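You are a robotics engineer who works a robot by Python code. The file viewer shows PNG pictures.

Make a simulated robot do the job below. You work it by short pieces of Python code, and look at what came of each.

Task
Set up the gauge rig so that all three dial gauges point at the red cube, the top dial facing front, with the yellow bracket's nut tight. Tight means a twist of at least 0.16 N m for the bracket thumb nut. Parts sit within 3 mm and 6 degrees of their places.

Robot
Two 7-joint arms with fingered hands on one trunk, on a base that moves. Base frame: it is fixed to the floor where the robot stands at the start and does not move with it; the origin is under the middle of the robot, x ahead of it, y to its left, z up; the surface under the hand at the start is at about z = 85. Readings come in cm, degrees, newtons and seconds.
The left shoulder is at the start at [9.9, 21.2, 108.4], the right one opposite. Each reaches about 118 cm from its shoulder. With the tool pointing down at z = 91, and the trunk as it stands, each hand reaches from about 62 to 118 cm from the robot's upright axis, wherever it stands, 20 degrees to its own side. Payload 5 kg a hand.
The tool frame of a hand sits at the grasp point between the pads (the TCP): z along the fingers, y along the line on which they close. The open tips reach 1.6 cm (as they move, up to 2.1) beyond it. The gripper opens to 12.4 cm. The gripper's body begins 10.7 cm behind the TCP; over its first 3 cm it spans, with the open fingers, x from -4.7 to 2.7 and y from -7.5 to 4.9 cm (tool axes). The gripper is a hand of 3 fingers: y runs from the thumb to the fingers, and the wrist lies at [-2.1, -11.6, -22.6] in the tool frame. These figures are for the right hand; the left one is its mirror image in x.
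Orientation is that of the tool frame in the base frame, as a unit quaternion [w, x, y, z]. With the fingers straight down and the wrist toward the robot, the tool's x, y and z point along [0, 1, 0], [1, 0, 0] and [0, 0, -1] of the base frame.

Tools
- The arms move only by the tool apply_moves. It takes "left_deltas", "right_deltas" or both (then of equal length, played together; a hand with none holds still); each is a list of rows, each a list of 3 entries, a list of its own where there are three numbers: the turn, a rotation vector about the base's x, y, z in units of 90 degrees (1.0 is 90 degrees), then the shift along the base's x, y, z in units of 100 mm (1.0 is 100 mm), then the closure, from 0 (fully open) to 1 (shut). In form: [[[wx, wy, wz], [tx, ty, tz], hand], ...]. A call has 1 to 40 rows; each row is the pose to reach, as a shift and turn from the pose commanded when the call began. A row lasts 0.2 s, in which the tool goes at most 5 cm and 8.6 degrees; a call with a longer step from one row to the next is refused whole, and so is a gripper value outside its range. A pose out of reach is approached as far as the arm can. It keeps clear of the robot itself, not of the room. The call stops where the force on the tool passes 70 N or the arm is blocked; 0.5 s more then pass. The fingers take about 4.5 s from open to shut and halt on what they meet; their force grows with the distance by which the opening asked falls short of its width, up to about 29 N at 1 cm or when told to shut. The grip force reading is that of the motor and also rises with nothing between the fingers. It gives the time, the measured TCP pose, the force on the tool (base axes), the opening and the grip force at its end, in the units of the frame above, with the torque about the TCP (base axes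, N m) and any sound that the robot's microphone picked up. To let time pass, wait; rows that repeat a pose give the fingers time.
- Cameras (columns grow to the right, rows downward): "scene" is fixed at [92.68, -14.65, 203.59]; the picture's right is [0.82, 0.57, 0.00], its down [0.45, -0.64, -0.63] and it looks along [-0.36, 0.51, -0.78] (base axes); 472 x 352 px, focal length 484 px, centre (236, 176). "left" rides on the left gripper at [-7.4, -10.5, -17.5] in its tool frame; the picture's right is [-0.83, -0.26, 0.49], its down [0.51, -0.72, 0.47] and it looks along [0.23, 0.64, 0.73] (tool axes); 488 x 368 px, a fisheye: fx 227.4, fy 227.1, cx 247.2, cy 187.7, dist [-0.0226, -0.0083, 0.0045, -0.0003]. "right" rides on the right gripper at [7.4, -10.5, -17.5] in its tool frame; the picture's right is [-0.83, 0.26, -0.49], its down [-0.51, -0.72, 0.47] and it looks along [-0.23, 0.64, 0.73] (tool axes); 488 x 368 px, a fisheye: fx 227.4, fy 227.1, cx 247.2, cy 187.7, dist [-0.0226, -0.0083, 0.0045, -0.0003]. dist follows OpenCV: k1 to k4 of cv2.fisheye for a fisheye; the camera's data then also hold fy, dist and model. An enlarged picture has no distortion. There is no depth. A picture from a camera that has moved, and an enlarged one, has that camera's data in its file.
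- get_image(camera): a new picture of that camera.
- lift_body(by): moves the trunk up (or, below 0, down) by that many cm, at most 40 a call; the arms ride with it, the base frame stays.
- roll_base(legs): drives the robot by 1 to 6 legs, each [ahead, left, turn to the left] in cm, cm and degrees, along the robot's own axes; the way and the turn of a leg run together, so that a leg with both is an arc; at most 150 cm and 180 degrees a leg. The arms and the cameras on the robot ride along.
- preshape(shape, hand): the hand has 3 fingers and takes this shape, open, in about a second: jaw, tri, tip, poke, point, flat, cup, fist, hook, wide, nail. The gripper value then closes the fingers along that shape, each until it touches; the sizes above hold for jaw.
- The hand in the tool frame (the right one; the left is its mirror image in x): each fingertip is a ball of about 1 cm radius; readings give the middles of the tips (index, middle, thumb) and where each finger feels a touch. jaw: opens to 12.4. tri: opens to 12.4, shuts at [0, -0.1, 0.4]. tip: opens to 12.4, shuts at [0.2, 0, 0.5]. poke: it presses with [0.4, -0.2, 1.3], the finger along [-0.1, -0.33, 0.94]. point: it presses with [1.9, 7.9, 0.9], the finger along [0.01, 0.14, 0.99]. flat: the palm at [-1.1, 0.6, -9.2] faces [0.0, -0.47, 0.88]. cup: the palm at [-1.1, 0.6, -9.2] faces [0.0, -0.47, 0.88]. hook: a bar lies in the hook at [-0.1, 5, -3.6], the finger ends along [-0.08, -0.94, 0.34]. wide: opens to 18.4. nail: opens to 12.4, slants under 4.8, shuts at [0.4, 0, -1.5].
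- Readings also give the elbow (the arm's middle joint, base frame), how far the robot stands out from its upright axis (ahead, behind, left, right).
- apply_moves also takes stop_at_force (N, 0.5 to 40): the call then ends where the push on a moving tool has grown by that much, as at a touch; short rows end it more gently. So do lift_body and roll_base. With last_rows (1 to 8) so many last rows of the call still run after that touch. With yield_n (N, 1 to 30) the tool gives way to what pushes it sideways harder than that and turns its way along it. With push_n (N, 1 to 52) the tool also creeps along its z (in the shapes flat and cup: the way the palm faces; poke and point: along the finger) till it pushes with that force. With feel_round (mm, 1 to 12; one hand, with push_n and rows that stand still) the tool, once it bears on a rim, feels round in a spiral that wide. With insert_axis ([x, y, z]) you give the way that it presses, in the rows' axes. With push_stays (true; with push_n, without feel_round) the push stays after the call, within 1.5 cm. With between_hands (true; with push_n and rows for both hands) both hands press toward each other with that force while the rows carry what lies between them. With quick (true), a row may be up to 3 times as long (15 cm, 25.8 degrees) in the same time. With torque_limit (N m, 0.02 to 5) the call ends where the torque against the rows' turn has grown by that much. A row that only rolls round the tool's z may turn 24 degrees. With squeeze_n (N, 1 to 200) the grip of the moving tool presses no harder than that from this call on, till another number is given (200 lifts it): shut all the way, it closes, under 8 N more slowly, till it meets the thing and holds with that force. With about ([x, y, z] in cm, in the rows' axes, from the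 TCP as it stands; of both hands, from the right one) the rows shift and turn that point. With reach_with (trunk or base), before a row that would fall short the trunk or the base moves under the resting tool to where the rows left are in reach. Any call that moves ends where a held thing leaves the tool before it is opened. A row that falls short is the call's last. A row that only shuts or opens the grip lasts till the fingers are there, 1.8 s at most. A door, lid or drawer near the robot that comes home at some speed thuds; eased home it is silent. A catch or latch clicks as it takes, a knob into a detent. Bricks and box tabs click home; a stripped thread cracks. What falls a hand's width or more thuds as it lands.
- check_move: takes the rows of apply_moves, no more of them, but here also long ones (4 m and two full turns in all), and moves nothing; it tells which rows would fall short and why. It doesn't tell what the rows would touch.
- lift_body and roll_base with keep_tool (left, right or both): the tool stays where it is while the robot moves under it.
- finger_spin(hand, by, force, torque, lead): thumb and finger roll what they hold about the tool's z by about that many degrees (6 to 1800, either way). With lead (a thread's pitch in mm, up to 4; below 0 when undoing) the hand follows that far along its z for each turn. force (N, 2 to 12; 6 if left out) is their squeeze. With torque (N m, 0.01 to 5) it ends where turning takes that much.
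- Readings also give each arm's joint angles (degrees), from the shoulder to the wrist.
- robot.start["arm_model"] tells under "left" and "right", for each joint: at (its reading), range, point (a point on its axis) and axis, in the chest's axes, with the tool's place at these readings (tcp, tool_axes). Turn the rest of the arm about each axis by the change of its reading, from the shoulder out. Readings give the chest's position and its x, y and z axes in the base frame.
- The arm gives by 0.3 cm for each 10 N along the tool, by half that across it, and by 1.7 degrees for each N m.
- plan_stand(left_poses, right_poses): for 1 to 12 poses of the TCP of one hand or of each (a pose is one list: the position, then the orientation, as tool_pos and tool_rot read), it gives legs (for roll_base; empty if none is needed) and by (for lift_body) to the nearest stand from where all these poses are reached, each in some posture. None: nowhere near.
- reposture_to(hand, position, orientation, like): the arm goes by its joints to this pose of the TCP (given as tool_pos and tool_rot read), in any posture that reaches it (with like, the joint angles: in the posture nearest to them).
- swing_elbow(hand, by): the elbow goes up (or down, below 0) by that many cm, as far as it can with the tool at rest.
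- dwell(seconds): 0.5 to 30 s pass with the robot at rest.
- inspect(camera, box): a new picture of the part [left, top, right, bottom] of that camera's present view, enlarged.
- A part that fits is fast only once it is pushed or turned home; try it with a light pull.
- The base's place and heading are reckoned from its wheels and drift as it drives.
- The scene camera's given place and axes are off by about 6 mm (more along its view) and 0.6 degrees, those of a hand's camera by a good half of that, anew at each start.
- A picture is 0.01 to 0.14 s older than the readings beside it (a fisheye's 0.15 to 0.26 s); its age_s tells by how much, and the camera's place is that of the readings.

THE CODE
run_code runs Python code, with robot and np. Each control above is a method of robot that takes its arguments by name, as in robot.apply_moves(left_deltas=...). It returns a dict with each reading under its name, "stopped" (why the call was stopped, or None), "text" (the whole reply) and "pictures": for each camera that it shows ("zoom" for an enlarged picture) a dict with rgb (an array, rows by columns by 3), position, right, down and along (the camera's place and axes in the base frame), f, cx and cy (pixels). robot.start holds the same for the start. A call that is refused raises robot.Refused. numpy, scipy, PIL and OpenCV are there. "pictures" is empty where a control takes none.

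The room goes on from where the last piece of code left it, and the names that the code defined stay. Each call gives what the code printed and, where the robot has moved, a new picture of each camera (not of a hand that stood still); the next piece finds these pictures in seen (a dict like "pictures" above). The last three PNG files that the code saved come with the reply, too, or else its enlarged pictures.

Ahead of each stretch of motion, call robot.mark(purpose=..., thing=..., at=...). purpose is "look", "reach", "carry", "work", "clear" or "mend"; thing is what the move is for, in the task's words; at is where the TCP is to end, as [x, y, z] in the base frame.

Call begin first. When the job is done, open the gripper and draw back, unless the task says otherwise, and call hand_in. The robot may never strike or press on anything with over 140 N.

Request:
begin()

```text
The code runs in /workdir/runs/start0.
clock: 0.0
left_tool_pos: [48.09, 66.81, 120.61]
left_tool_rot: [0.0, 0.707, 0.707, 0.001]
left_force: [0.2, 0.1, 0.3]
left_ft_torque: [0.0, 0.0, 0.0]
left_opening: 12.37
left_gripper_force: 0.1
left_shape: jaw
left_fingertips: [[-0.98, 7.12, 0.36], [1.64, 7.08, 0.52], [-0.01, -7.18, 0.2]]
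left_joint angles: [35.9, 83.8, 56.5, 100.1, 88.3, -109.5, 5.2]
left_elbow: [11.97, 69.03, 106.17]
right_tool_pos: [63.45, 7.34, 111.82]
right_tool_rot: [0.0, 0.708, 0.706, 0.0]
right_force: [0.6, -0.2, 0.2]
right_ft_torque: [-0.04, 0.0, -0.01]
right_opening: 12.35
right_gripper_force: 0.0
right_shape: jaw
right_fingertips: [[0.89, 7.1, 0.38], [-1.61, 7.3, 0.55], [-0.01, -7.19, 0.13]]
right_joint angles: [132.7, 19.8, -62.1, 114.3, 68.4, -115.2, 82.5]
right_elbow: [55.35, -34.27, 115.24]
trunk travel left (down, up): [-27.3, 29.1]
robot x, y, heading: [-0.0, -0.06, 0.1]
stands out: [73.0, 29.7, 78.5, 42.8]
chest position: [8.29, 0.05, 109.57]
chest axes: [[0.8064, 0.0, -0.5914], [0.0, 1.0, 0.0], [0.5914, 0.0, 0.8064]]
at 0 s; pictures: scene, right, left
```

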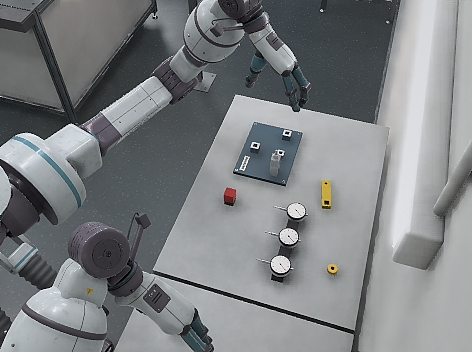

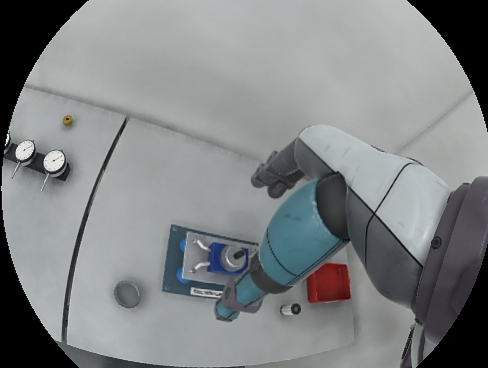

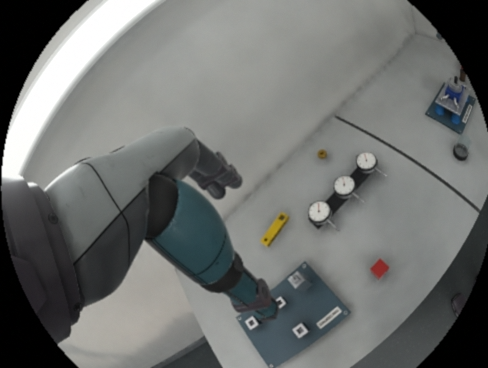

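```python
from PIL import Image
import cv2, json
print(robot.start.keys())
for k,v in robot.start['pictures'].items():
    print(k,{a:b for a,b in v.items() if a!='rgb'})
print(robot.start['arm_model'])
r1=robot.inspect(camera='scene',box=[210,105,370,295])
r2=robot.inspect(camera='scene',box=[225,115,315,190])
r3=robot.inspect(camera='scene',box=[250,190,350,290])
for r in (r1,r2,r3):
    print({a:(b if a!='rgb' else b.shape) for a,b in r['pictures']['zoom'].items()})
```

```text
dict_keys(['stopped', 'text', 'clock', 'left_tool_pos', 'left_tool_rot', 'left_force', 'left_ft_torque', 'left_opening', 'left_gripper_force', 'left_shape', 'left_fingertips', 'left_joint angles', 'left_elbow', 'right_tool_pos', 'right_tool_rot', 'right_force', 'right_ft_torque', 'right_opening', 'right_gripper_force', 'right_shape', 'right_fingertips', 'right_joint angles', 'right_elbow', 'trunk travel left (down, up)', 'robot x, y, heading', 'stands out', 'chest position', 'chest axes', 'pictures', 'arm_model'])
scene {'position': array([ 92.68, -14.65, 203.59]), 'right': array([0.8214, 0.5703, 0.    ]), 'down': array([ 0.4451, -0.641 , -0.6253]), 'along': array([-0.3566,  0.5137, -0.7804]), 'f': 483.6, 'cx': 236.0, 'cy': 176.0, 'age_s': 0.104}
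right {'position': array([ 52.93,  14.83, 129.33]), 'right': array([ 0.2606, -0.8305,  0.4923]), 'down': array([-0.7229, -0.5058, -0.4708]), 'along': array([ 0.64  , -0.2332, -0.7321]), 'f': 227.4, 'cx': 247.2, 'cy': 187.7, 'fy': 227.1, 'dist': array([-0.0226, -0.0083,  0.0045, -0.0003]), 'model': 'fisheye', 'age_s': 0.167}
left {'position': array([ 37.55,  59.23, 137.93]), 'right': array([-0.2621, -0.8298, -0.4927]), 'down': array([-0.7214,  0.5076, -0.4711]), 'along': array([ 0.6411,  0.232 , -0.7317]), 'f': 227.4, 'cx': 247.2, 'cy': 187.7, 'fy': 227.1, 'dist': array([-0.0226, -0.0083,  0.0045, -0.0003]), 'model': 'fisheye', 'age_s': 0.221}
{'left': {'at': [35.88, 83.77, 56.47, 100.09, 88.28, -109.47, 5.18], 'range': [[-66.0, 170.0], [-23.0, 147.0], [-147.0, 147.0], [2.0, 144.0], [-164.0, 164.0], [-115.0, 115.0], [-172.0, 172.0]], 'point': [[2.0, 12.79, 0.0], [2.0, 21.17, 0.0], [2.91, 35.44, -1.26], [4.9, 69.06, -0.63], [4.42, 71.42, 13.75], [2.95, 68.87, 43.63], [8.22, 68.87, 42.05]], 'axis': [[0.0, -1.0, 0.0], [0.8102, 0.0, 0.5861], [-0.0636, -0.9941, 0.0879], [0.9972, -0.0599, 0.0437], [0.0487, 0.0851, -0.9952], [-0.026, -0.9959, -0.0864], [-0.9576, 0.0, 0.2881]], 'slides': [False, False, False, False, False, False, False], 'tcp': [25.63, 66.73, 32.29], 'tool_axes': [[0.0, 1.0, 0.0001], [0.8064, 0.0, 0.5914], [0.5914, 0.0001, -0.8064]]}, 'right': {'at': [132.65, 19.82, -62.14, 114.32, 68.39, -115.17, 82.53], 'range': [[-66.0, 170.0], [-23.0, 147.0], [-147.0, 147.0], [2.0, 144.0], [-164.0, 164.0], [-115.0, 115.0], [-172.0, 172.0]], 'point': [[2.0, -12.8, 0.0], [2.0, -21.17, 0.0], [11.93, -26.04, 9.15], [34.75, -34.41, 32.46], [31.61, -21.6, 38.68], [20.42, 5.35, 45.76], [25.69, 5.35, 44.18]], 'axis': [[0.0, -1.0, 0.0], [0.6775, 0.0, -0.7355], [0.6919, -0.3391, 0.6374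], [-0.7156, -0.4396, 0.5429], [-0.3726, 0.8976, 0.2358], [0.2858, -0.1307, 0.9493], [0.9575, -0.0006, -0.2884]], 'slides': [False, False, False, False, False, False, False], 'tcp': [43.1, 7.47, 34.42], 'tool_axes': [[0.0008, 1.0, 0.0005], [0.8065, -0.0009, 0.5912], [0.5912, 0.0, -0.8065]]}}
{'position': array([ 92.68, -14.65, 203.59]), 'right': array([0.8214, 0.5703, 0.    ]), 'down': array([ 0.4451, -0.641 , -0.6253]), 'along': array([-0.3566,  0.5137, -0.7804]), 'f': 895.9, 'cx': 136.0, 'cy': 131.5, 'age_s': 0.104, 'rgb': (352, 472, 3)}
{'position': array([ 92.68, -14.65, 203.59]), 'right': array([0.8214, 0.5703, 0.    ]), 'down': array([ 0.4451, -0.641 , -0.6253]), 'along': array([-0.3566,  0.5137, -0.7804]), 'f': 2269.5, 'cx': 76.4, 'cy': 286.3, 'age_s': 0.104, 'rgb': (352, 472, 3)}
{'position': array([ 92.68, -14.65, 203.59]), 'right': array([0.8214, 0.5703, 0.    ]), 'down': array([ 0.4451, -0.641 , -0.6253]), 'along': array([-0.3566,  0.5137, -0.7804]), 'f': 1702.1, 'cx': 10.7, 'cy': -49.3, 'age_s': 0.104, 'rgb': (352, 472, 3)}
at 0 s; pictures: 002_zoom.png, 003_zoom.png, 004_zoom.png
```

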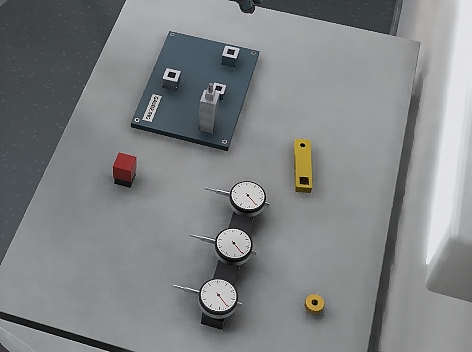

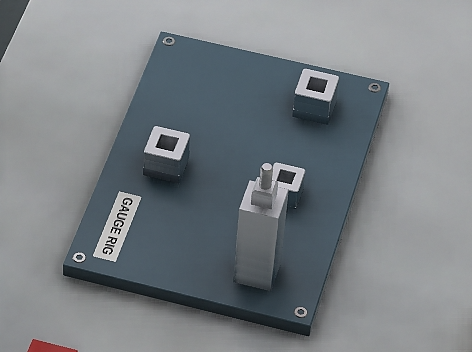

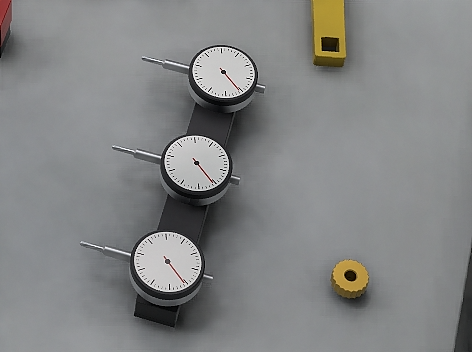

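```python
P={}
def z(cam,box,name=None):
    r=robot.inspect(camera=cam,box=box)
    p=r['pictures']['zoom']
    if name: P[name]=p
    return p
def sv(p,fn,s=2):
    im=Image.fromarray(p['rgb'] if isinstance(p,dict) else p)
    im=im.resize((int(im.width*s),int(im.height*s)),Image.LANCZOS); im.save(fn)
sv(z('scene',[200,175,260,220],'s_cube'),'a.png')
sv(z('scene',[295,170,360,220],'s_br'),'b.png')
sv(z('scene',[240,123,312,177],'s_rig'),'c.png')
```

```text
at 0 s; pictures: a.png, b.png, c.png
```

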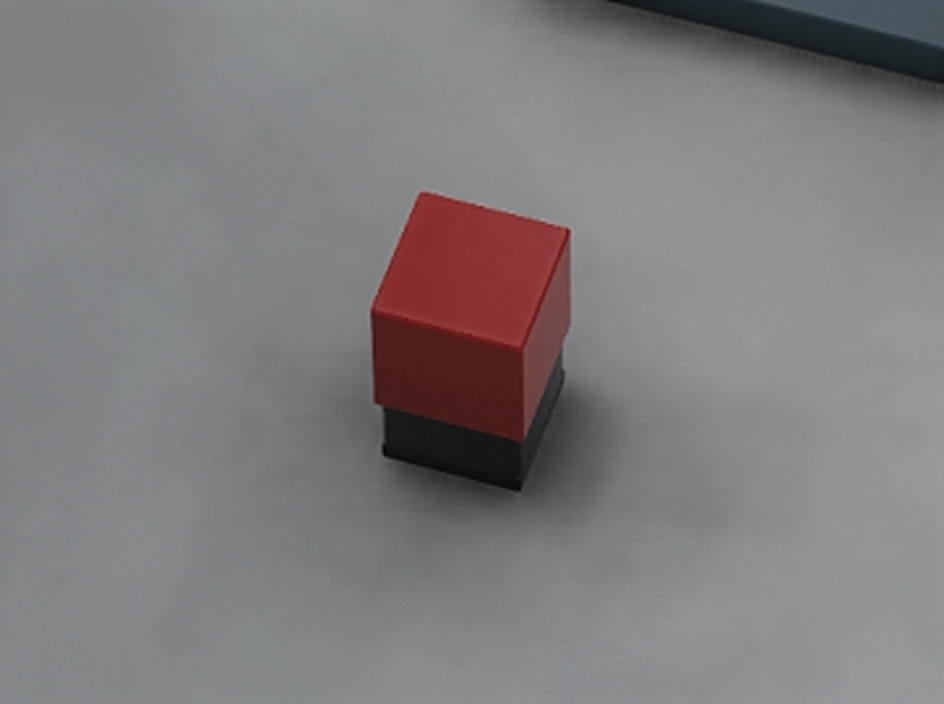

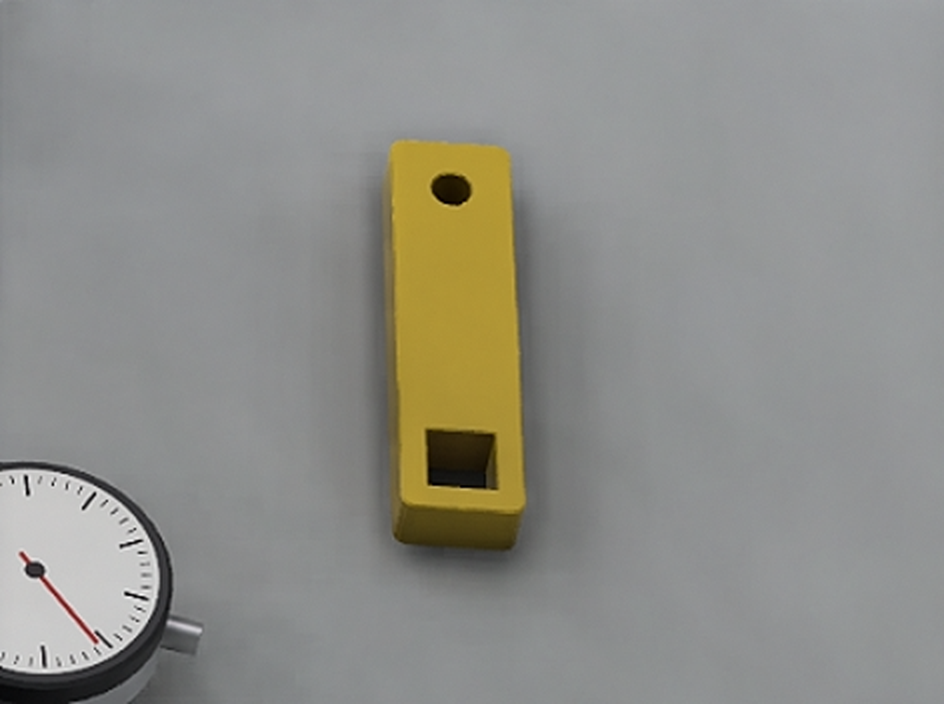

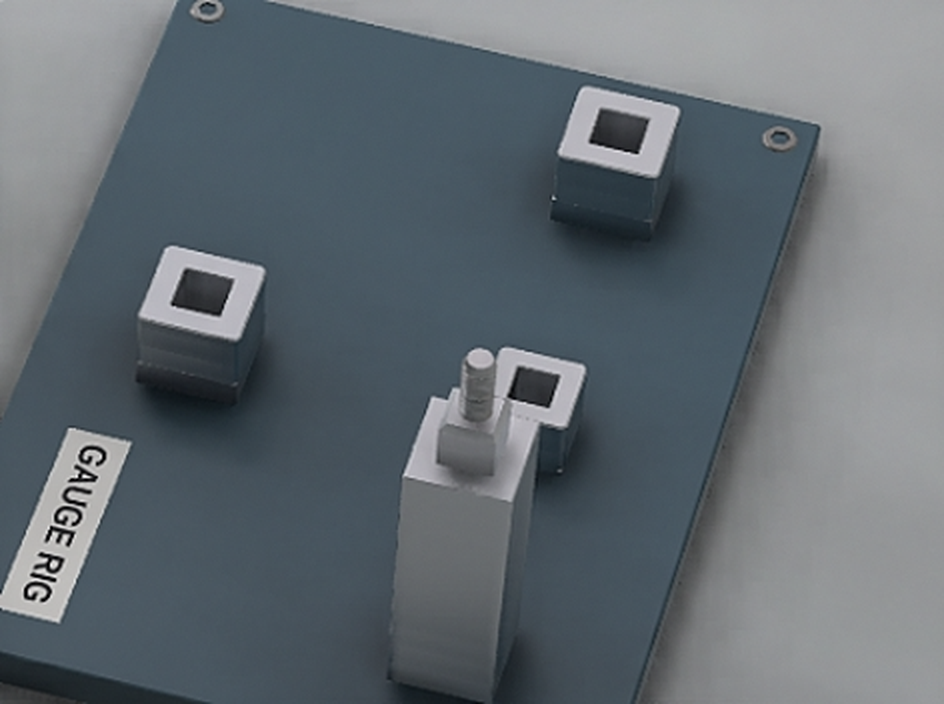

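```python
sv(z('left',[235,255,355,365],'l_rig'),'a.png')
sv(z('left',[295,140,400,240],'l_g'),'b.png')
sv(z('left',[250,195,345,265],'l_br'),'c.png')
for k in ['l_rig','l_g','l_br']:
    print({a:(b if a!='rgb' else b.shape) for a,b in P[k].items()})
```

```text
{'position': array([ 37.55,  59.23, 137.93]), 'right': array([-0.2621, -0.8298, -0.4927]), 'down': array([-0.7214,  0.5076, -0.4711]), 'along': array([ 0.6411,  0.232 , -0.7317]), 'f': 572.8, 'cx': 62.4, 'cy': -175.7, 'age_s': 0.221, 'rgb': (488, 488, 3)}
{'position': array([ 37.55,  59.23, 137.93]), 'right': array([-0.2621, -0.8298, -0.4927]), 'down': array([-0.7214,  0.5076, -0.4711]), 'along': array([ 0.6411,  0.232 , -0.7317]), 'f': 791.9, 'cx': -169.0, 'cy': 233.6, 'age_s': 0.221, 'rgb': (488, 488, 3)}
{'position': array([ 37.55,  59.23, 137.93]), 'right': array([-0.2621, -0.8298, -0.4927]), 'down': array([-0.7214,  0.5076, -0.4711]), 'along': array([ 0.6411,  0.232 , -0.7317]), 'f': 1035.4, 'cx': -13.0, 'cy': 28.8, 'age_s': 0.221, 'rgb': (488, 488, 3)}
at 0 s; pictures: a.png, b.png, c.png
```

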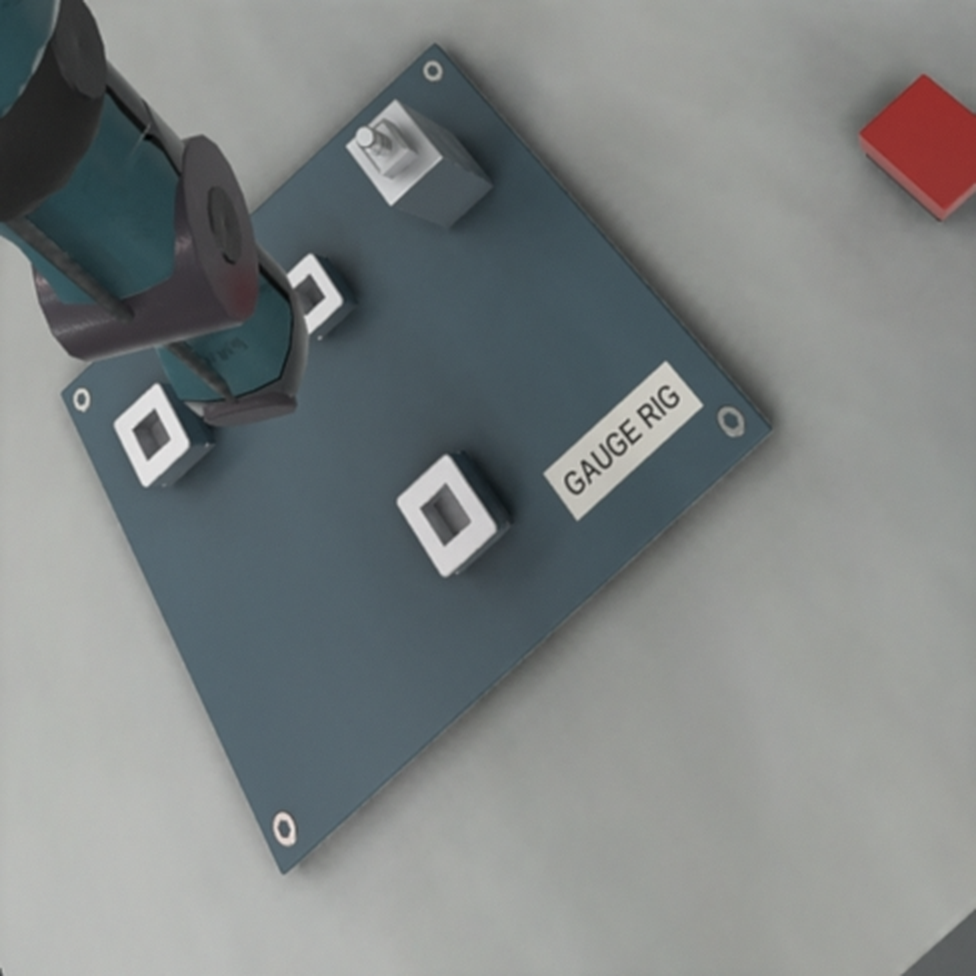

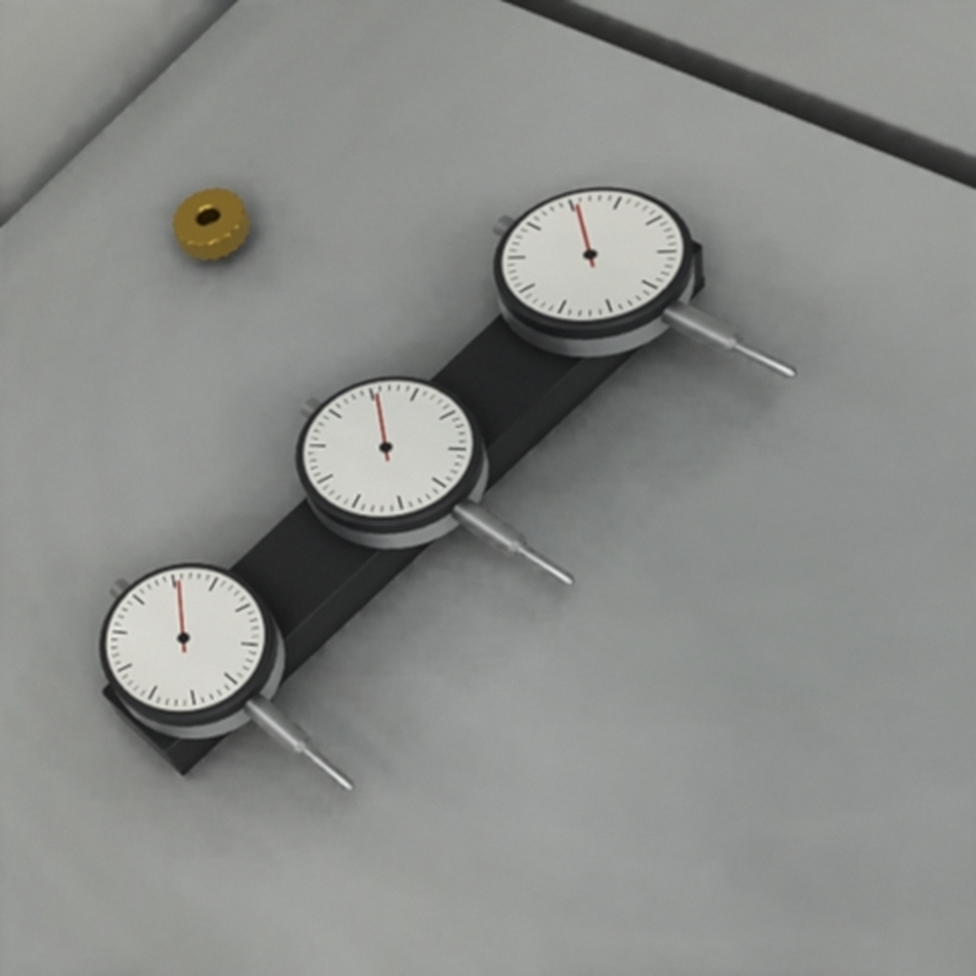

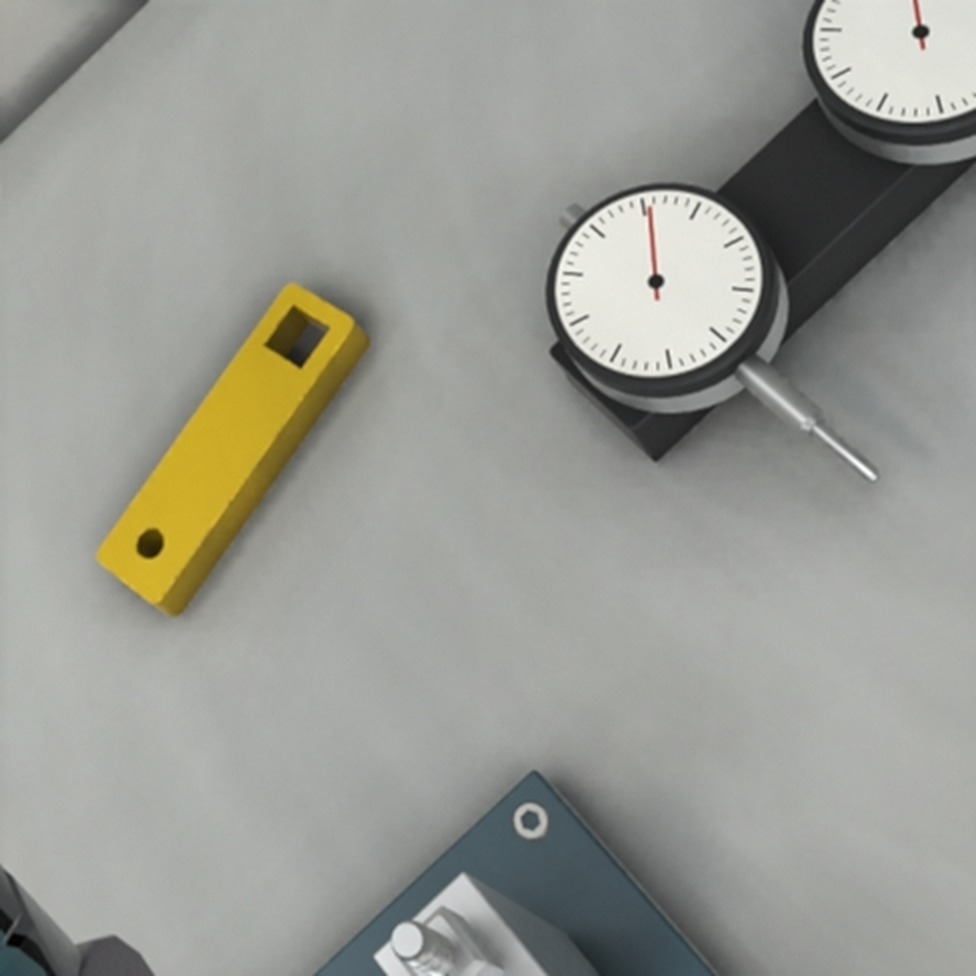

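```python
np.set_printoptions(precision=2,suppress=True,linewidth=150)
P['s_all']=r1['pictures']['zoom'];P['s_rig0']=r2['pictures']['zoom'];P['s_g']=r3['pictures']['zoom']
def ray(p,uv,s=2):
    if isinstance(p,str): p=P[p]
    u,v=uv[0]/s,uv[1]/s
    if p.get('model')=='fisheye':
        K=np.array([[p['f'],0,p['cx']],[0,p['fy'],p['cy']],[0,0,1]])
        x,y=cv2.fisheye.undistortPoints(np.array([[[u,v]]],float),K,np.array(p['dist'],float))[0,0]
    else:
        x,y=(u-p['cx'])/p['f'],(v-p['cy'])/p['f']
    d=p['along']+x*p['right']+y*p['down']
    return np.array(p['position'],float),d/np.linalg.norm(d)
def atz(p,uv,zz,s=2):
    o,d=ray(p,uv,s); return o+d*(zz-o[2])/d[2]
def tri(*rs):
    A=np.zeros((3,3));b=np.zeros(3)
    for o,d in rs:
        M=np.eye(3)-np.outer(d,d);A+=M;b+=M@o
    x=np.linalg.solve(A,b)
    return x,[round(float(np.linalg.norm(np.cross(x-o,d))),2) for o,d in rs]
def proj(p,X,s=2):
    if isinstance(p,str): p=P[p]
    d=np.array(X,float)-p['position']
    x,y,zz=d@p['right'],d@p['down'],d@p['along']
    if p.get('model')=='fisheye':
        r=np.hypot(x,y);th=np.arctan2(r,zz);k=p['dist']
        td=th*(1+k[0]*th**2+k[1]*th**4+k[2]*th**6+k[3]*th**8)
        return s*np.stack([p['cx']+p['f']*td*x/r,p['cy']+p['fy']*td*y/r],-1)
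    return s*np.stack([p['cx']+p['f']*x/zz,p['cy']+p['f']*y/zz],-1)
obs={
'A':[('s_rig',(202,292),2),('l_rig',(445.5,515),2)],
'B':[('s_rig',(619.5,130.5),2),('l_rig',(152,435),2)],
'stud':[('s_rig',(480,360),2),('l_rig',(366,136),2)],
'scrNL':[('s_rig',(207,10),2),('l_rig',(285,829),2)],
'scrFL':[('s_rig',(779,138),2),('l_rig',(81,399),2)],
'scrNR':[('s_rig0',(78.5,257.5),1),('l_rig',(731,421),2)],
'scrFR':[('s_rig0',(301,312),1),('l_rig',(433,70),2)],
'brRound':[('s_br',(451.5,189),2),('l_br',(150,543),2)],
'brSq':[('s_br',(462,459.5),2),('l_br',(298,337),2)],
'g1':[('s_g',(223.5,72),1),('l_g',(183.5,638),2)],
'g2':[('s_g',(196.5,163),1),('l_g',(386,447),2)],
'g3':[('s_g',(167.5,261.5),1),('l_g',(590,254.5),2)],
't1':[('s_g',(142,58.5),1),('l_g',(352,787),2)],
't2':[('s_g',(112.5,147.5),1),('l_g',(572,581),2)],
't3':[('s_g',(81,243.5),1),('l_g',(794,374),2)],
'nut':[('s_g',(350,275),1),('l_g',(208,216),2)],
'cubeFL':[('s_cube',(570,229),2),('l_rig',(861,133),2)],
'cubeFR':[('s_cube',(524,347),2),('l_rig',(924,75),2)],
'cubeNL':[('s_cube',(422,191),2),('l_rig',(946,205),2)],
}
for k,v in obs.items():
    print(k,*tri(*[ray(*a) for a in v]))
sv(z('right',[0,105,90,200],'r_g'),'a.png')
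sv(z('left',[355,245,405,290],'l_cube'),'b.png')
sv(z('scene',[250,245,345,290],'s_g3'),'c.png')
```

```text
A [38.4  74.41 89.3 ] [0.05, 0.05]
B [43.94 84.84 89.3 ] [0.04, 0.04]
stud [48.48 69.94 97.35] [0.0, 0.0]
scrNL [32.03 84.44 87.11] [0.05, 0.05]
scrFL [46.45 88.95 87.02] [0.01, 0.01]
scrNR [38.09 64.44 86.76] [0.11, 0.11]
scrFR [52.59 68.86 86.77] [0.01, 0.01]
brRound [63.58 75.48 86.82] [0.04, 0.04]
brSq [67.14 69.31 86.66] [0.05, 0.05]
g1 [61.97 59.91 89.55] [0.01, 0.01]
g2 [64.58 51.36 89.42] [0.04, 0.04]
g3 [67.21 42.8  89.27] [0.06, 0.06]
t1 [55.55 57.91 88.62] [0.06, 0.06]
t2 [58.17 49.36 88.48] [0.08, 0.08]
t3 [60.79 40.82 88.34] [0.08, 0.08]
nut [78.65 50.92 86.84] [0.01, 0.01]
cubeFL [43.91 55.87 90.19] [0.07, 0.07]
cubeFR [44.75 53.15 90.14] [0.07, 0.07]
cubeNL [41.19 54.95 90.32] [0.1, 0.1]
at 0 s; pictures: a.png, b.png, c.png
```

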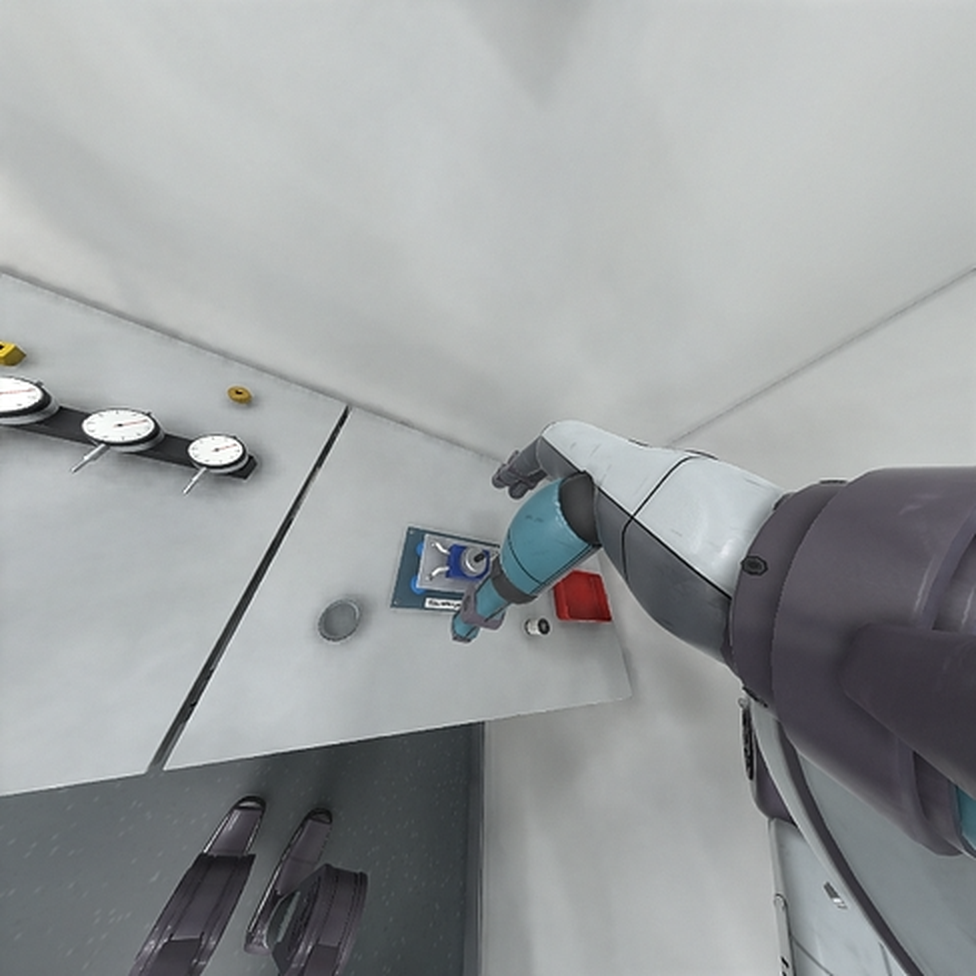

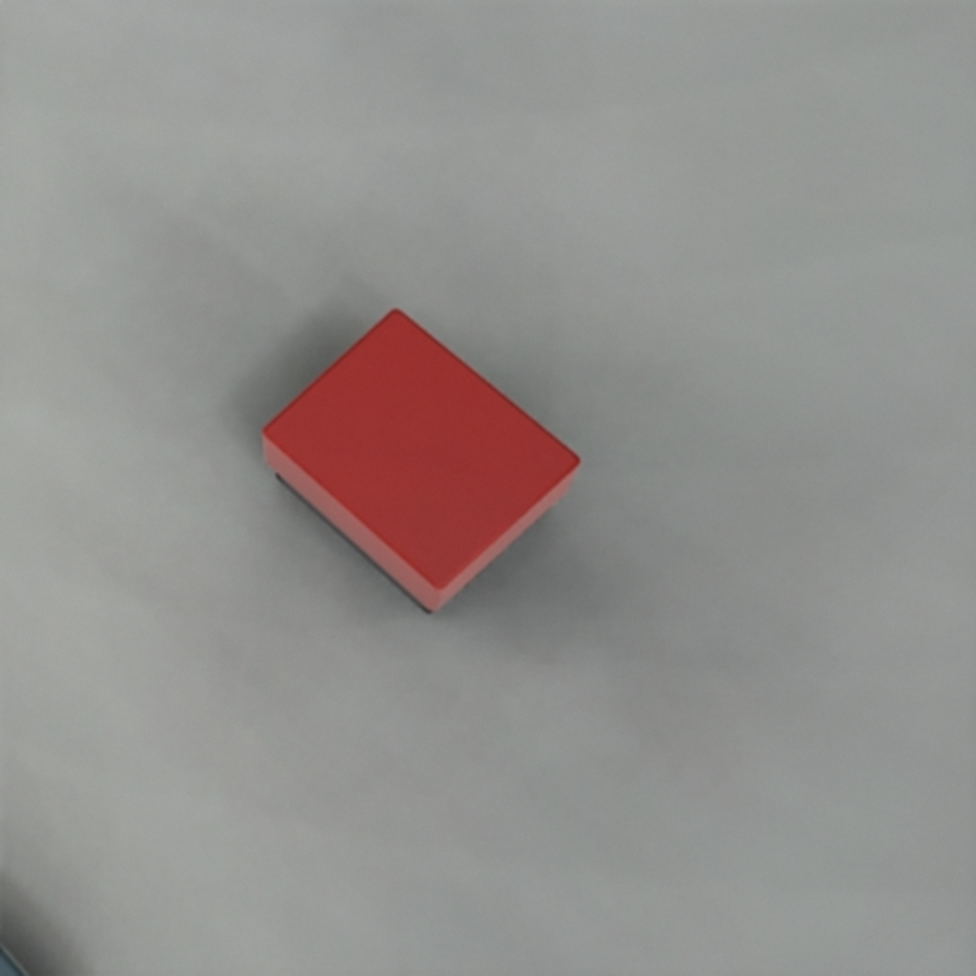

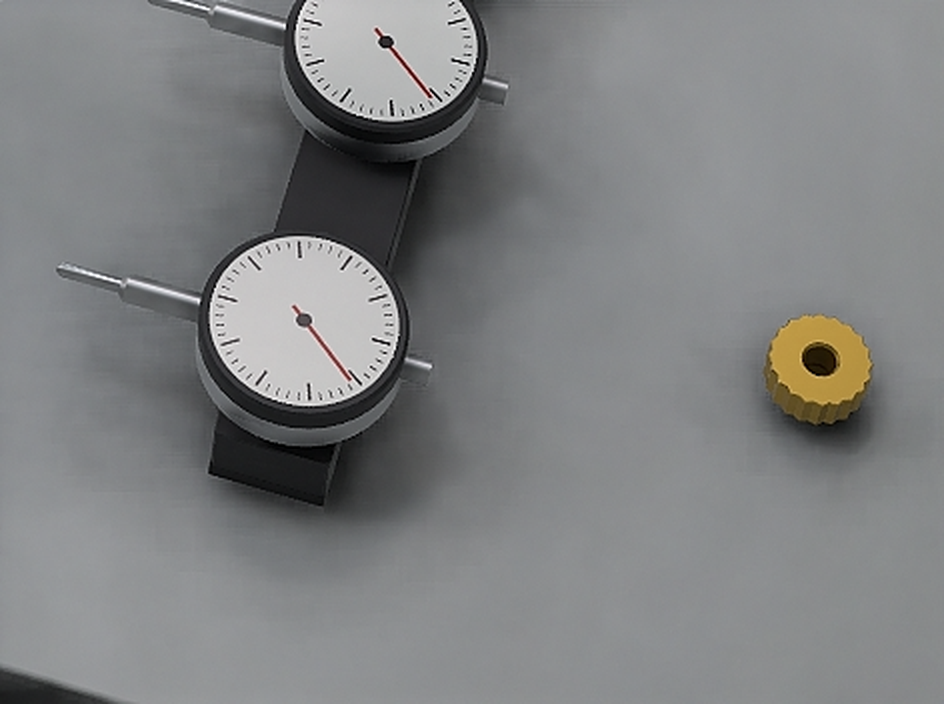

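```python
from scipy.spatial.transform import Rotation as Rot, Slerp
from scipy.optimize import least_squares
from scipy import ndimage as ndi
def q2R(q): return Rot.from_quat([q[1],q[2],q[3],q[0]]).as_matrix()
def R2q(R):
    q=Rot.from_matrix(R).as_quat(); return [q[3],q[0],q[1],q[2]]
cur={'scene':robot.start['pictures']['scene'],'left':robot.start['pictures']['left'],'right':robot.start['pictures']['right']}
def refresh(cam='left'):
    r=robot.get_image(camera=cam); cur[cam]=r['pictures'][cam]; return r
def zoom_at(cam,X,h,name=None):
    p=cur[cam]; X=np.array(X,float)
    d=X-p['position'];d/=np.linalg.norm(d)
    a=np.cross(d,[0.3,0.2,1]);a/=np.linalg.norm(a);b=np.cross(d,a)
    pts=np.array([X+h*(np.cos(t)*a+np.sin(t)*b) for t in np.linspace(0,2*np.pi,16)])
    uv=proj(p,pts,1);H,W=p['rgb'].shape[:2]
    box=[max(0,int(uv[:,0].min())),max(0,int(uv[:,1].min())),min(W,int(np.ceil(uv[:,0].max()))),min(H,int(np.ceil(uv[:,1].max())))]
    q=z(cam,box,name); q['cam']=cam
    return q
def rect(p,c,h,ex=None,ey=None,ppc=100):
    # orthographic view of plane through c, picture right=ex, picture up=ey
    if isinstance(p,str): p=P[p]
    ex=np.array([1,0,0.]) if ex is None else ex; ey=np.array([0,1,0.]) if ey is None else ey
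    n=int(2*h*ppc); t=(np.arange(n)+0.5)/ppc-h
    X=np.array(c)[None,None]+t[None,:,None]*ex-t[:,None,None]*ey
    uv=proj(p,X,1).astype(np.float32)-0.5
    return cv2.remap(p['rgb'],uv[...,0],uv[...,1],cv2.INTER_CUBIC)
def uvw(deg):
    a=np.radians(deg); return np.array([np.cos(a),np.sin(a),0]),np.array([-np.sin(a),np.cos(a),0]),np.array([0,0,1.])
U,V,Z=uvw(17)
G={k:tri(*[ray(*a) for a in v])[0] for k,v in obs.items()}
G['C']=atz('s_rig',(534,386),89.25)
G['cube']=(G['cubeFR']+G['cubeNL'])/2
names=['A','B','C','stud','scrNL','scrFL','scrNR','scrFR','brRound','brSq','g1','g2','g3','nut','cube']
for k in names:
    zoom_at('scene',G[k],5,'S0_'+k)
    zoom_at('left',G[k],4,'L0_'+k)
for k in ['g2','g3','nut']:
    zoom_at('right',G[k],4,'R0_'+k)
def sheet(ims,cols,fn):
    h=max(i.shape[0] for i in ims);w=max(i.shape[1] for i in ims)
    rows=(len(ims)+cols-1)//cols
    S=np.zeros((rows*h,cols*w,3),np.uint8)
    for i,im in enumerate(ims):
        S[i//cols*h:i//cols*h+im.shape[0],i%cols*w:i%cols*w+im.shape[1]]=im
    Image.fromarray(S).save(fn)
sheet([rect('S0_'+k,G[k],3,-V,U,45) for k in names],5,'a.png')
sheet([rect('L0_'+k,G[k],3,-V,U,45) for k in names],5,'b.png')
sheet([P['S0_stud']['rgb'],P['L0_stud']['rgb'],P['R0_g3']['rgb'],P['R0_nut']['rgb']],2,'c.png')
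print(refresh('left').keys())
```

```text
dict_keys(['stopped', 'text', 'taken', 'pictures'])
at 0 s; pictures: a.png, b.png, c.png
```

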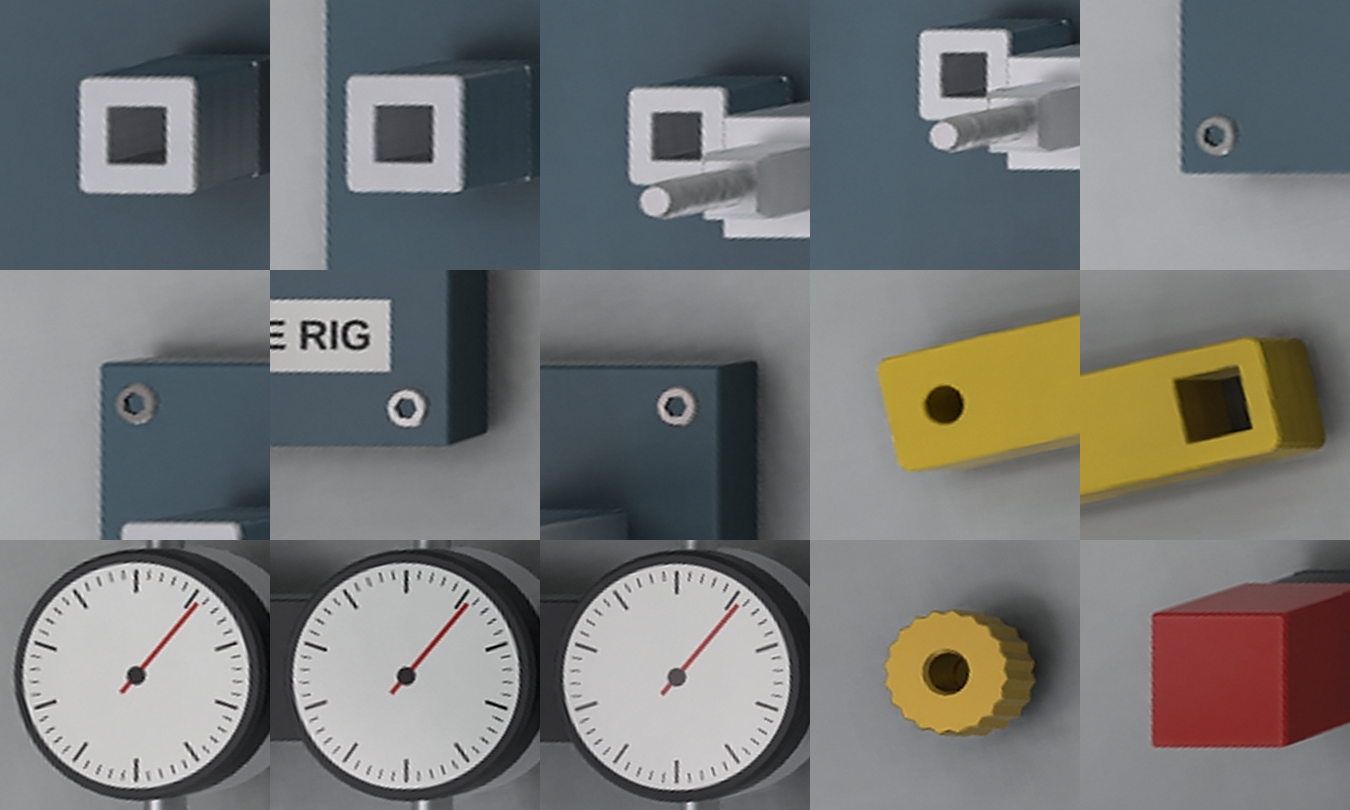

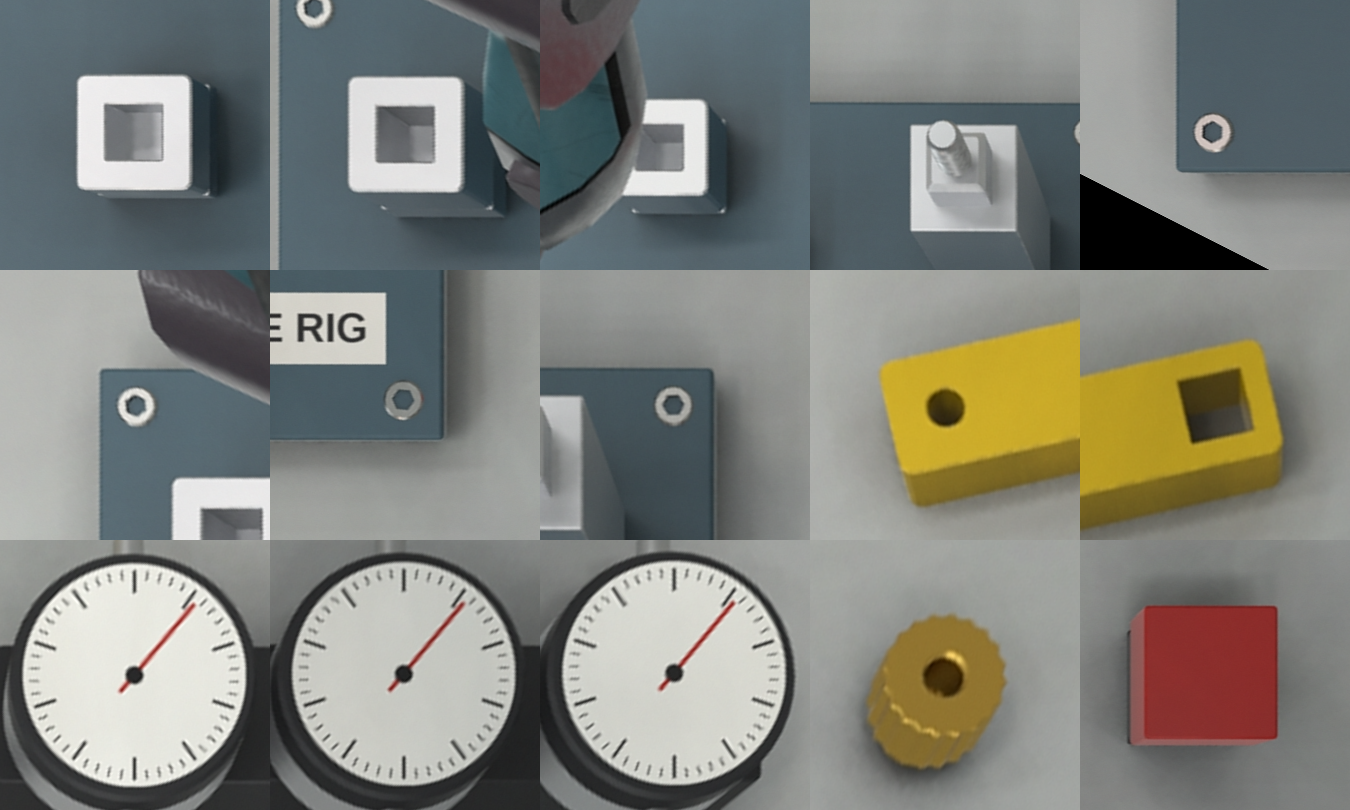

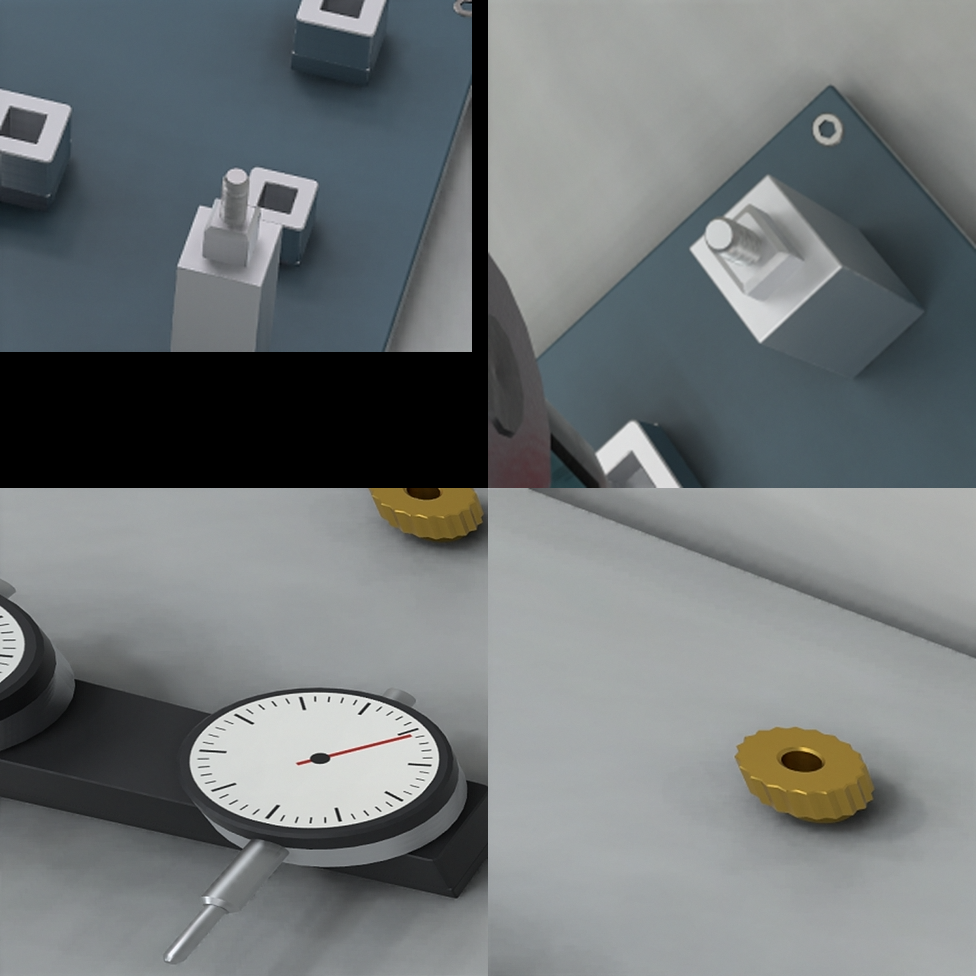

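```python
def chan(p,kind):
    a=p['rgb'].astype(float)
    if kind=='lum': return a.mean(2)
    if kind=='red': return a[...,0]-a[...,1]
    if kind=='yel': return (a[...,0]+a[...,1])/2-a[...,2]
    if kind=='G': return a[...,1]
    if kind=='R': return a[...,0]
def fit_shape(p,c,shape,size,pol,ex=None,ey=None,kind='lum',rng=0.3,sides=(0,1,2,3),frac=0.75,fix=False,arc=(0,360)):
    # pol=+1: brighter inside
    if isinstance(p,str): p=P[p]
    ex=U if ex is None else ex; ey=V if ey is None else ey
    I=ndi.gaussian_filter(chan(p,kind),0.7); c=np.array(c,float)
    par=np.array([0,0,size,0.])
    for it,rg in enumerate([rng,rng*0.5,0.08]):
        if shape=='sq':
            n=[];pt=[];sid=[]
            for s in sides:
                a=par[3]+s*np.pi/2; nn=np.array([np.cos(a),np.sin(a)]);tt=np.array([-nn[1],nn[0]])
                for t in np.linspace(-frac,frac,20): n.append(nn);pt.append(par[:2]+par[2]*(nn+t*tt));sid.append(s)
            sid=np.array(sid)
        else:
            a=np.radians(np.linspace(arc[0],arc[1],90,endpoint=False)); n=np.stack([np.cos(a),np.sin(a)],1);pt=par[:2]+par[2]*n
        n=np.array(n);pt=np.array(pt)
        t=np.arange(-rg,rg,0.004)
        q=pt[:,None]+t[None,:,None]*n[:,None]
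        uv=proj(p,c+q[...,:1]*ex+q[...,1:]*ey,1)-0.5
        val=ndi.map_coordinates(I,[uv[...,1],uv[...,0]],order=3,mode='nearest')
        g=ndi.gaussian_filter1d(val,3,axis=1,order=1,mode='nearest')
        g=-pol*g if pol else abs(g)
        j=g.argmax(1);w=g.max(1);e=q[np.arange(len(j)),j]
        ok=w>0.25*np.percentile(w,75)
        def res(x):
            sz=size if fix else x[2]
            if shape=='sq':
                a=x[3]+sid*np.pi/2; r=(e[:,0]-x[0])*np.cos(a)+(e[:,1]-x[1])*np.sin(a)-sz
            else: r=np.linalg.norm(e-x[:2],axis=1)-sz
            return np.r_[r[ok],1e-3*x[3],1e-2*(x[2]-size)]
        par=least_squares(res,par,loss='soft_l1',f_scale=0.02).x
        par=least_squares(res,par,loss='cauchy',f_scale=0.012).x
        if fix: par[2]=size
    r=res(par)[:-2]
    X=c+par[0]*ex+par[1]*ey
    return dict(X=X,size=par[2],ang=np.degrees(par[3]),inl=float((abs(r)<0.025).sum()/len(ok)),uv=proj(p,X,1))
SH={'A':('sq',1.28,1,dict()),'B':('sq',1.28,1,dict()),'C':('sq',0.53,-1,dict(rng=0.25)),
 'g1':('ci',2.5,1,dict(rng=0.2)),'g2':('ci',2.5,1,dict(rng=0.2)),'g3':('ci',2.5,1,dict(rng=0.2)),
 'brRound':('ci',0.43,-1,dict()),'stud':('ci',0.3,1,dict(rng=0.15)),
 'scrNL':('ci',0.42,1,dict(rng=0.2)),'scrFL':('ci',0.42,1,dict(rng=0.2)),'scrNR':('ci',0.42,1,dict(rng=0.2)),'scrFR':('ci',0.42,1,dict(rng=0.2)),
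 'brSq':('sq',0.72,-1,dict(ex=uvw(29.5)[0],ey=uvw(29.5)[1]))}
OB=[]
def addob(view,k,p,uv,sig=1.0):
    if isinstance(p,str): p=P[p]
    p=p.get('raw',p)
    global OB
    OB=[o for o in OB if not(o['view']==view and o['k']==k)]
    o,d=ray(p,uv,1); Rc=np.stack([p['right'],p['down'],p['along']],1)
    OB.append(dict(view=view,k=k,cam=p['cam'],o=o,Rc=Rc,dc=np.linalg.solve(Rc,d),sig=sig))
for view in ['S0','L0']:
    for k,(sh,sz,pol,kw) in SH.items():
        f=fit_shape(view+'_'+k,G[k],sh,sz,pol,**kw)
        print(view,k,f['X'],round(f['size'],3),round(f['ang'],2),round(f['inl'],2))
        if f['inl']>0.6 and not(view=='L0' and k=='C'): addob(view,k,view+'_'+k,f['uv'],2 if k.startswith(('scr','stud')) else 1)
X=atz('R0_g3',(320,758-488),89.27,1);print(X)
f=fit_shape('R0_g3',X,'ci',2.5,1,rng=0.2);print(f); addob('R0','g3','R0_g3',f['uv'])
f=fit_shape('R0_g2',X-G['g3']+G['g2'],'ci',2.5,1,rng=0.3);print(f)
if f['inl']>0.6: addob('R0','g2','R0_g2',f['uv'])
addob('R0','nut','R0_nut',(801.5-488,759.5-488),2)
sheet([rect('S0_nut',G['nut'],2,-V,U,120),rect('L0_nut',G['nut'],2,-V,U,120),P['R0_g2']['rgb']],3,'a.png')
```

```text
S0 A [38.4  74.36 89.3 ] 1.276 -0.03 0.79
S0 B [43.97 84.85 89.3 ] 1.293 -0.05 0.86
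S0 C [46.61 76.38 89.25] 0.547 0.02 1.0
S0 g1 [61.96 59.89 89.55] 2.512 0.0 1.0
S0 g2 [64.57 51.32 89.42] 2.514 0.0 1.0
S0 g3 [67.17 42.75 89.27] 2.517 0.0 1.0
S0 brRound [63.58 75.49 86.82] 0.429 0.0 1.0
S0 stud [48.45 69.96 97.35] 0.3 0.0 1.0
S0 scrNL [32.01 84.44 87.11] 0.401 0.0 0.82
S0 scrFL [46.46 88.95 87.02] 0.41 0.0 0.66
S0 scrNR [38.02 64.39 86.76] 0.399 0.0 0.94
S0 scrFR [52.57 68.83 86.77] 0.399 0.0 0.96
S0 brSq [67.13 69.35 86.66] 0.736 0.71 0.93
L0 A [38.44 74.44 89.3 ] 1.265 -0.02 0.78
L0 B [43.94 84.85 89.3 ] 1.273 -0.14 0.75
L0 C [45.97 77.73 89.25] 0.522 -4.48 0.23
L0 g1 [61.96 59.93 89.55] 2.484 0.0 1.0
L0 g2 [64.6  51.39 89.42] 2.485 0.0 1.0
L0 g3 [67.24 42.83 89.27] 2.487 0.0 1.0
L0 brRound [63.52 75.44 86.82] 0.418 0.0 1.0
L0 stud [48.48 70.   97.35] 0.296 0.0 1.0
L0 scrNL [32.08 84.51 87.11] 0.395 0.0 0.92
L0 scrFL [46.44 88.93 87.02] 0.396 0.0 0.89
L0 scrNR [38.16 64.51 86.76] 0.414 0.0 0.78
L0 scrFR [52.58 68.89 86.77] 0.395 0.0 0.96
L0 brSq [67.13 69.28 86.66] 0.716 0.21 1.0
[67.49 42.   89.27]
{'X': array([67.49, 41.99, 89.27]), 'size': np.float64(2.5038617189443086), 'ang': np.float64(0.0), 'inl': 1.0, 'uv': array([320.25, 270.49])}
{'X': array([64.85, 50.43, 89.41]), 'size': np.float64(2.501368292465562), 'ang': np.float64(0.0), 'inl': 0.9111111111111111, 'uv': array([128.13, 453.07])}
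at 0 s; pictures: a.png
```

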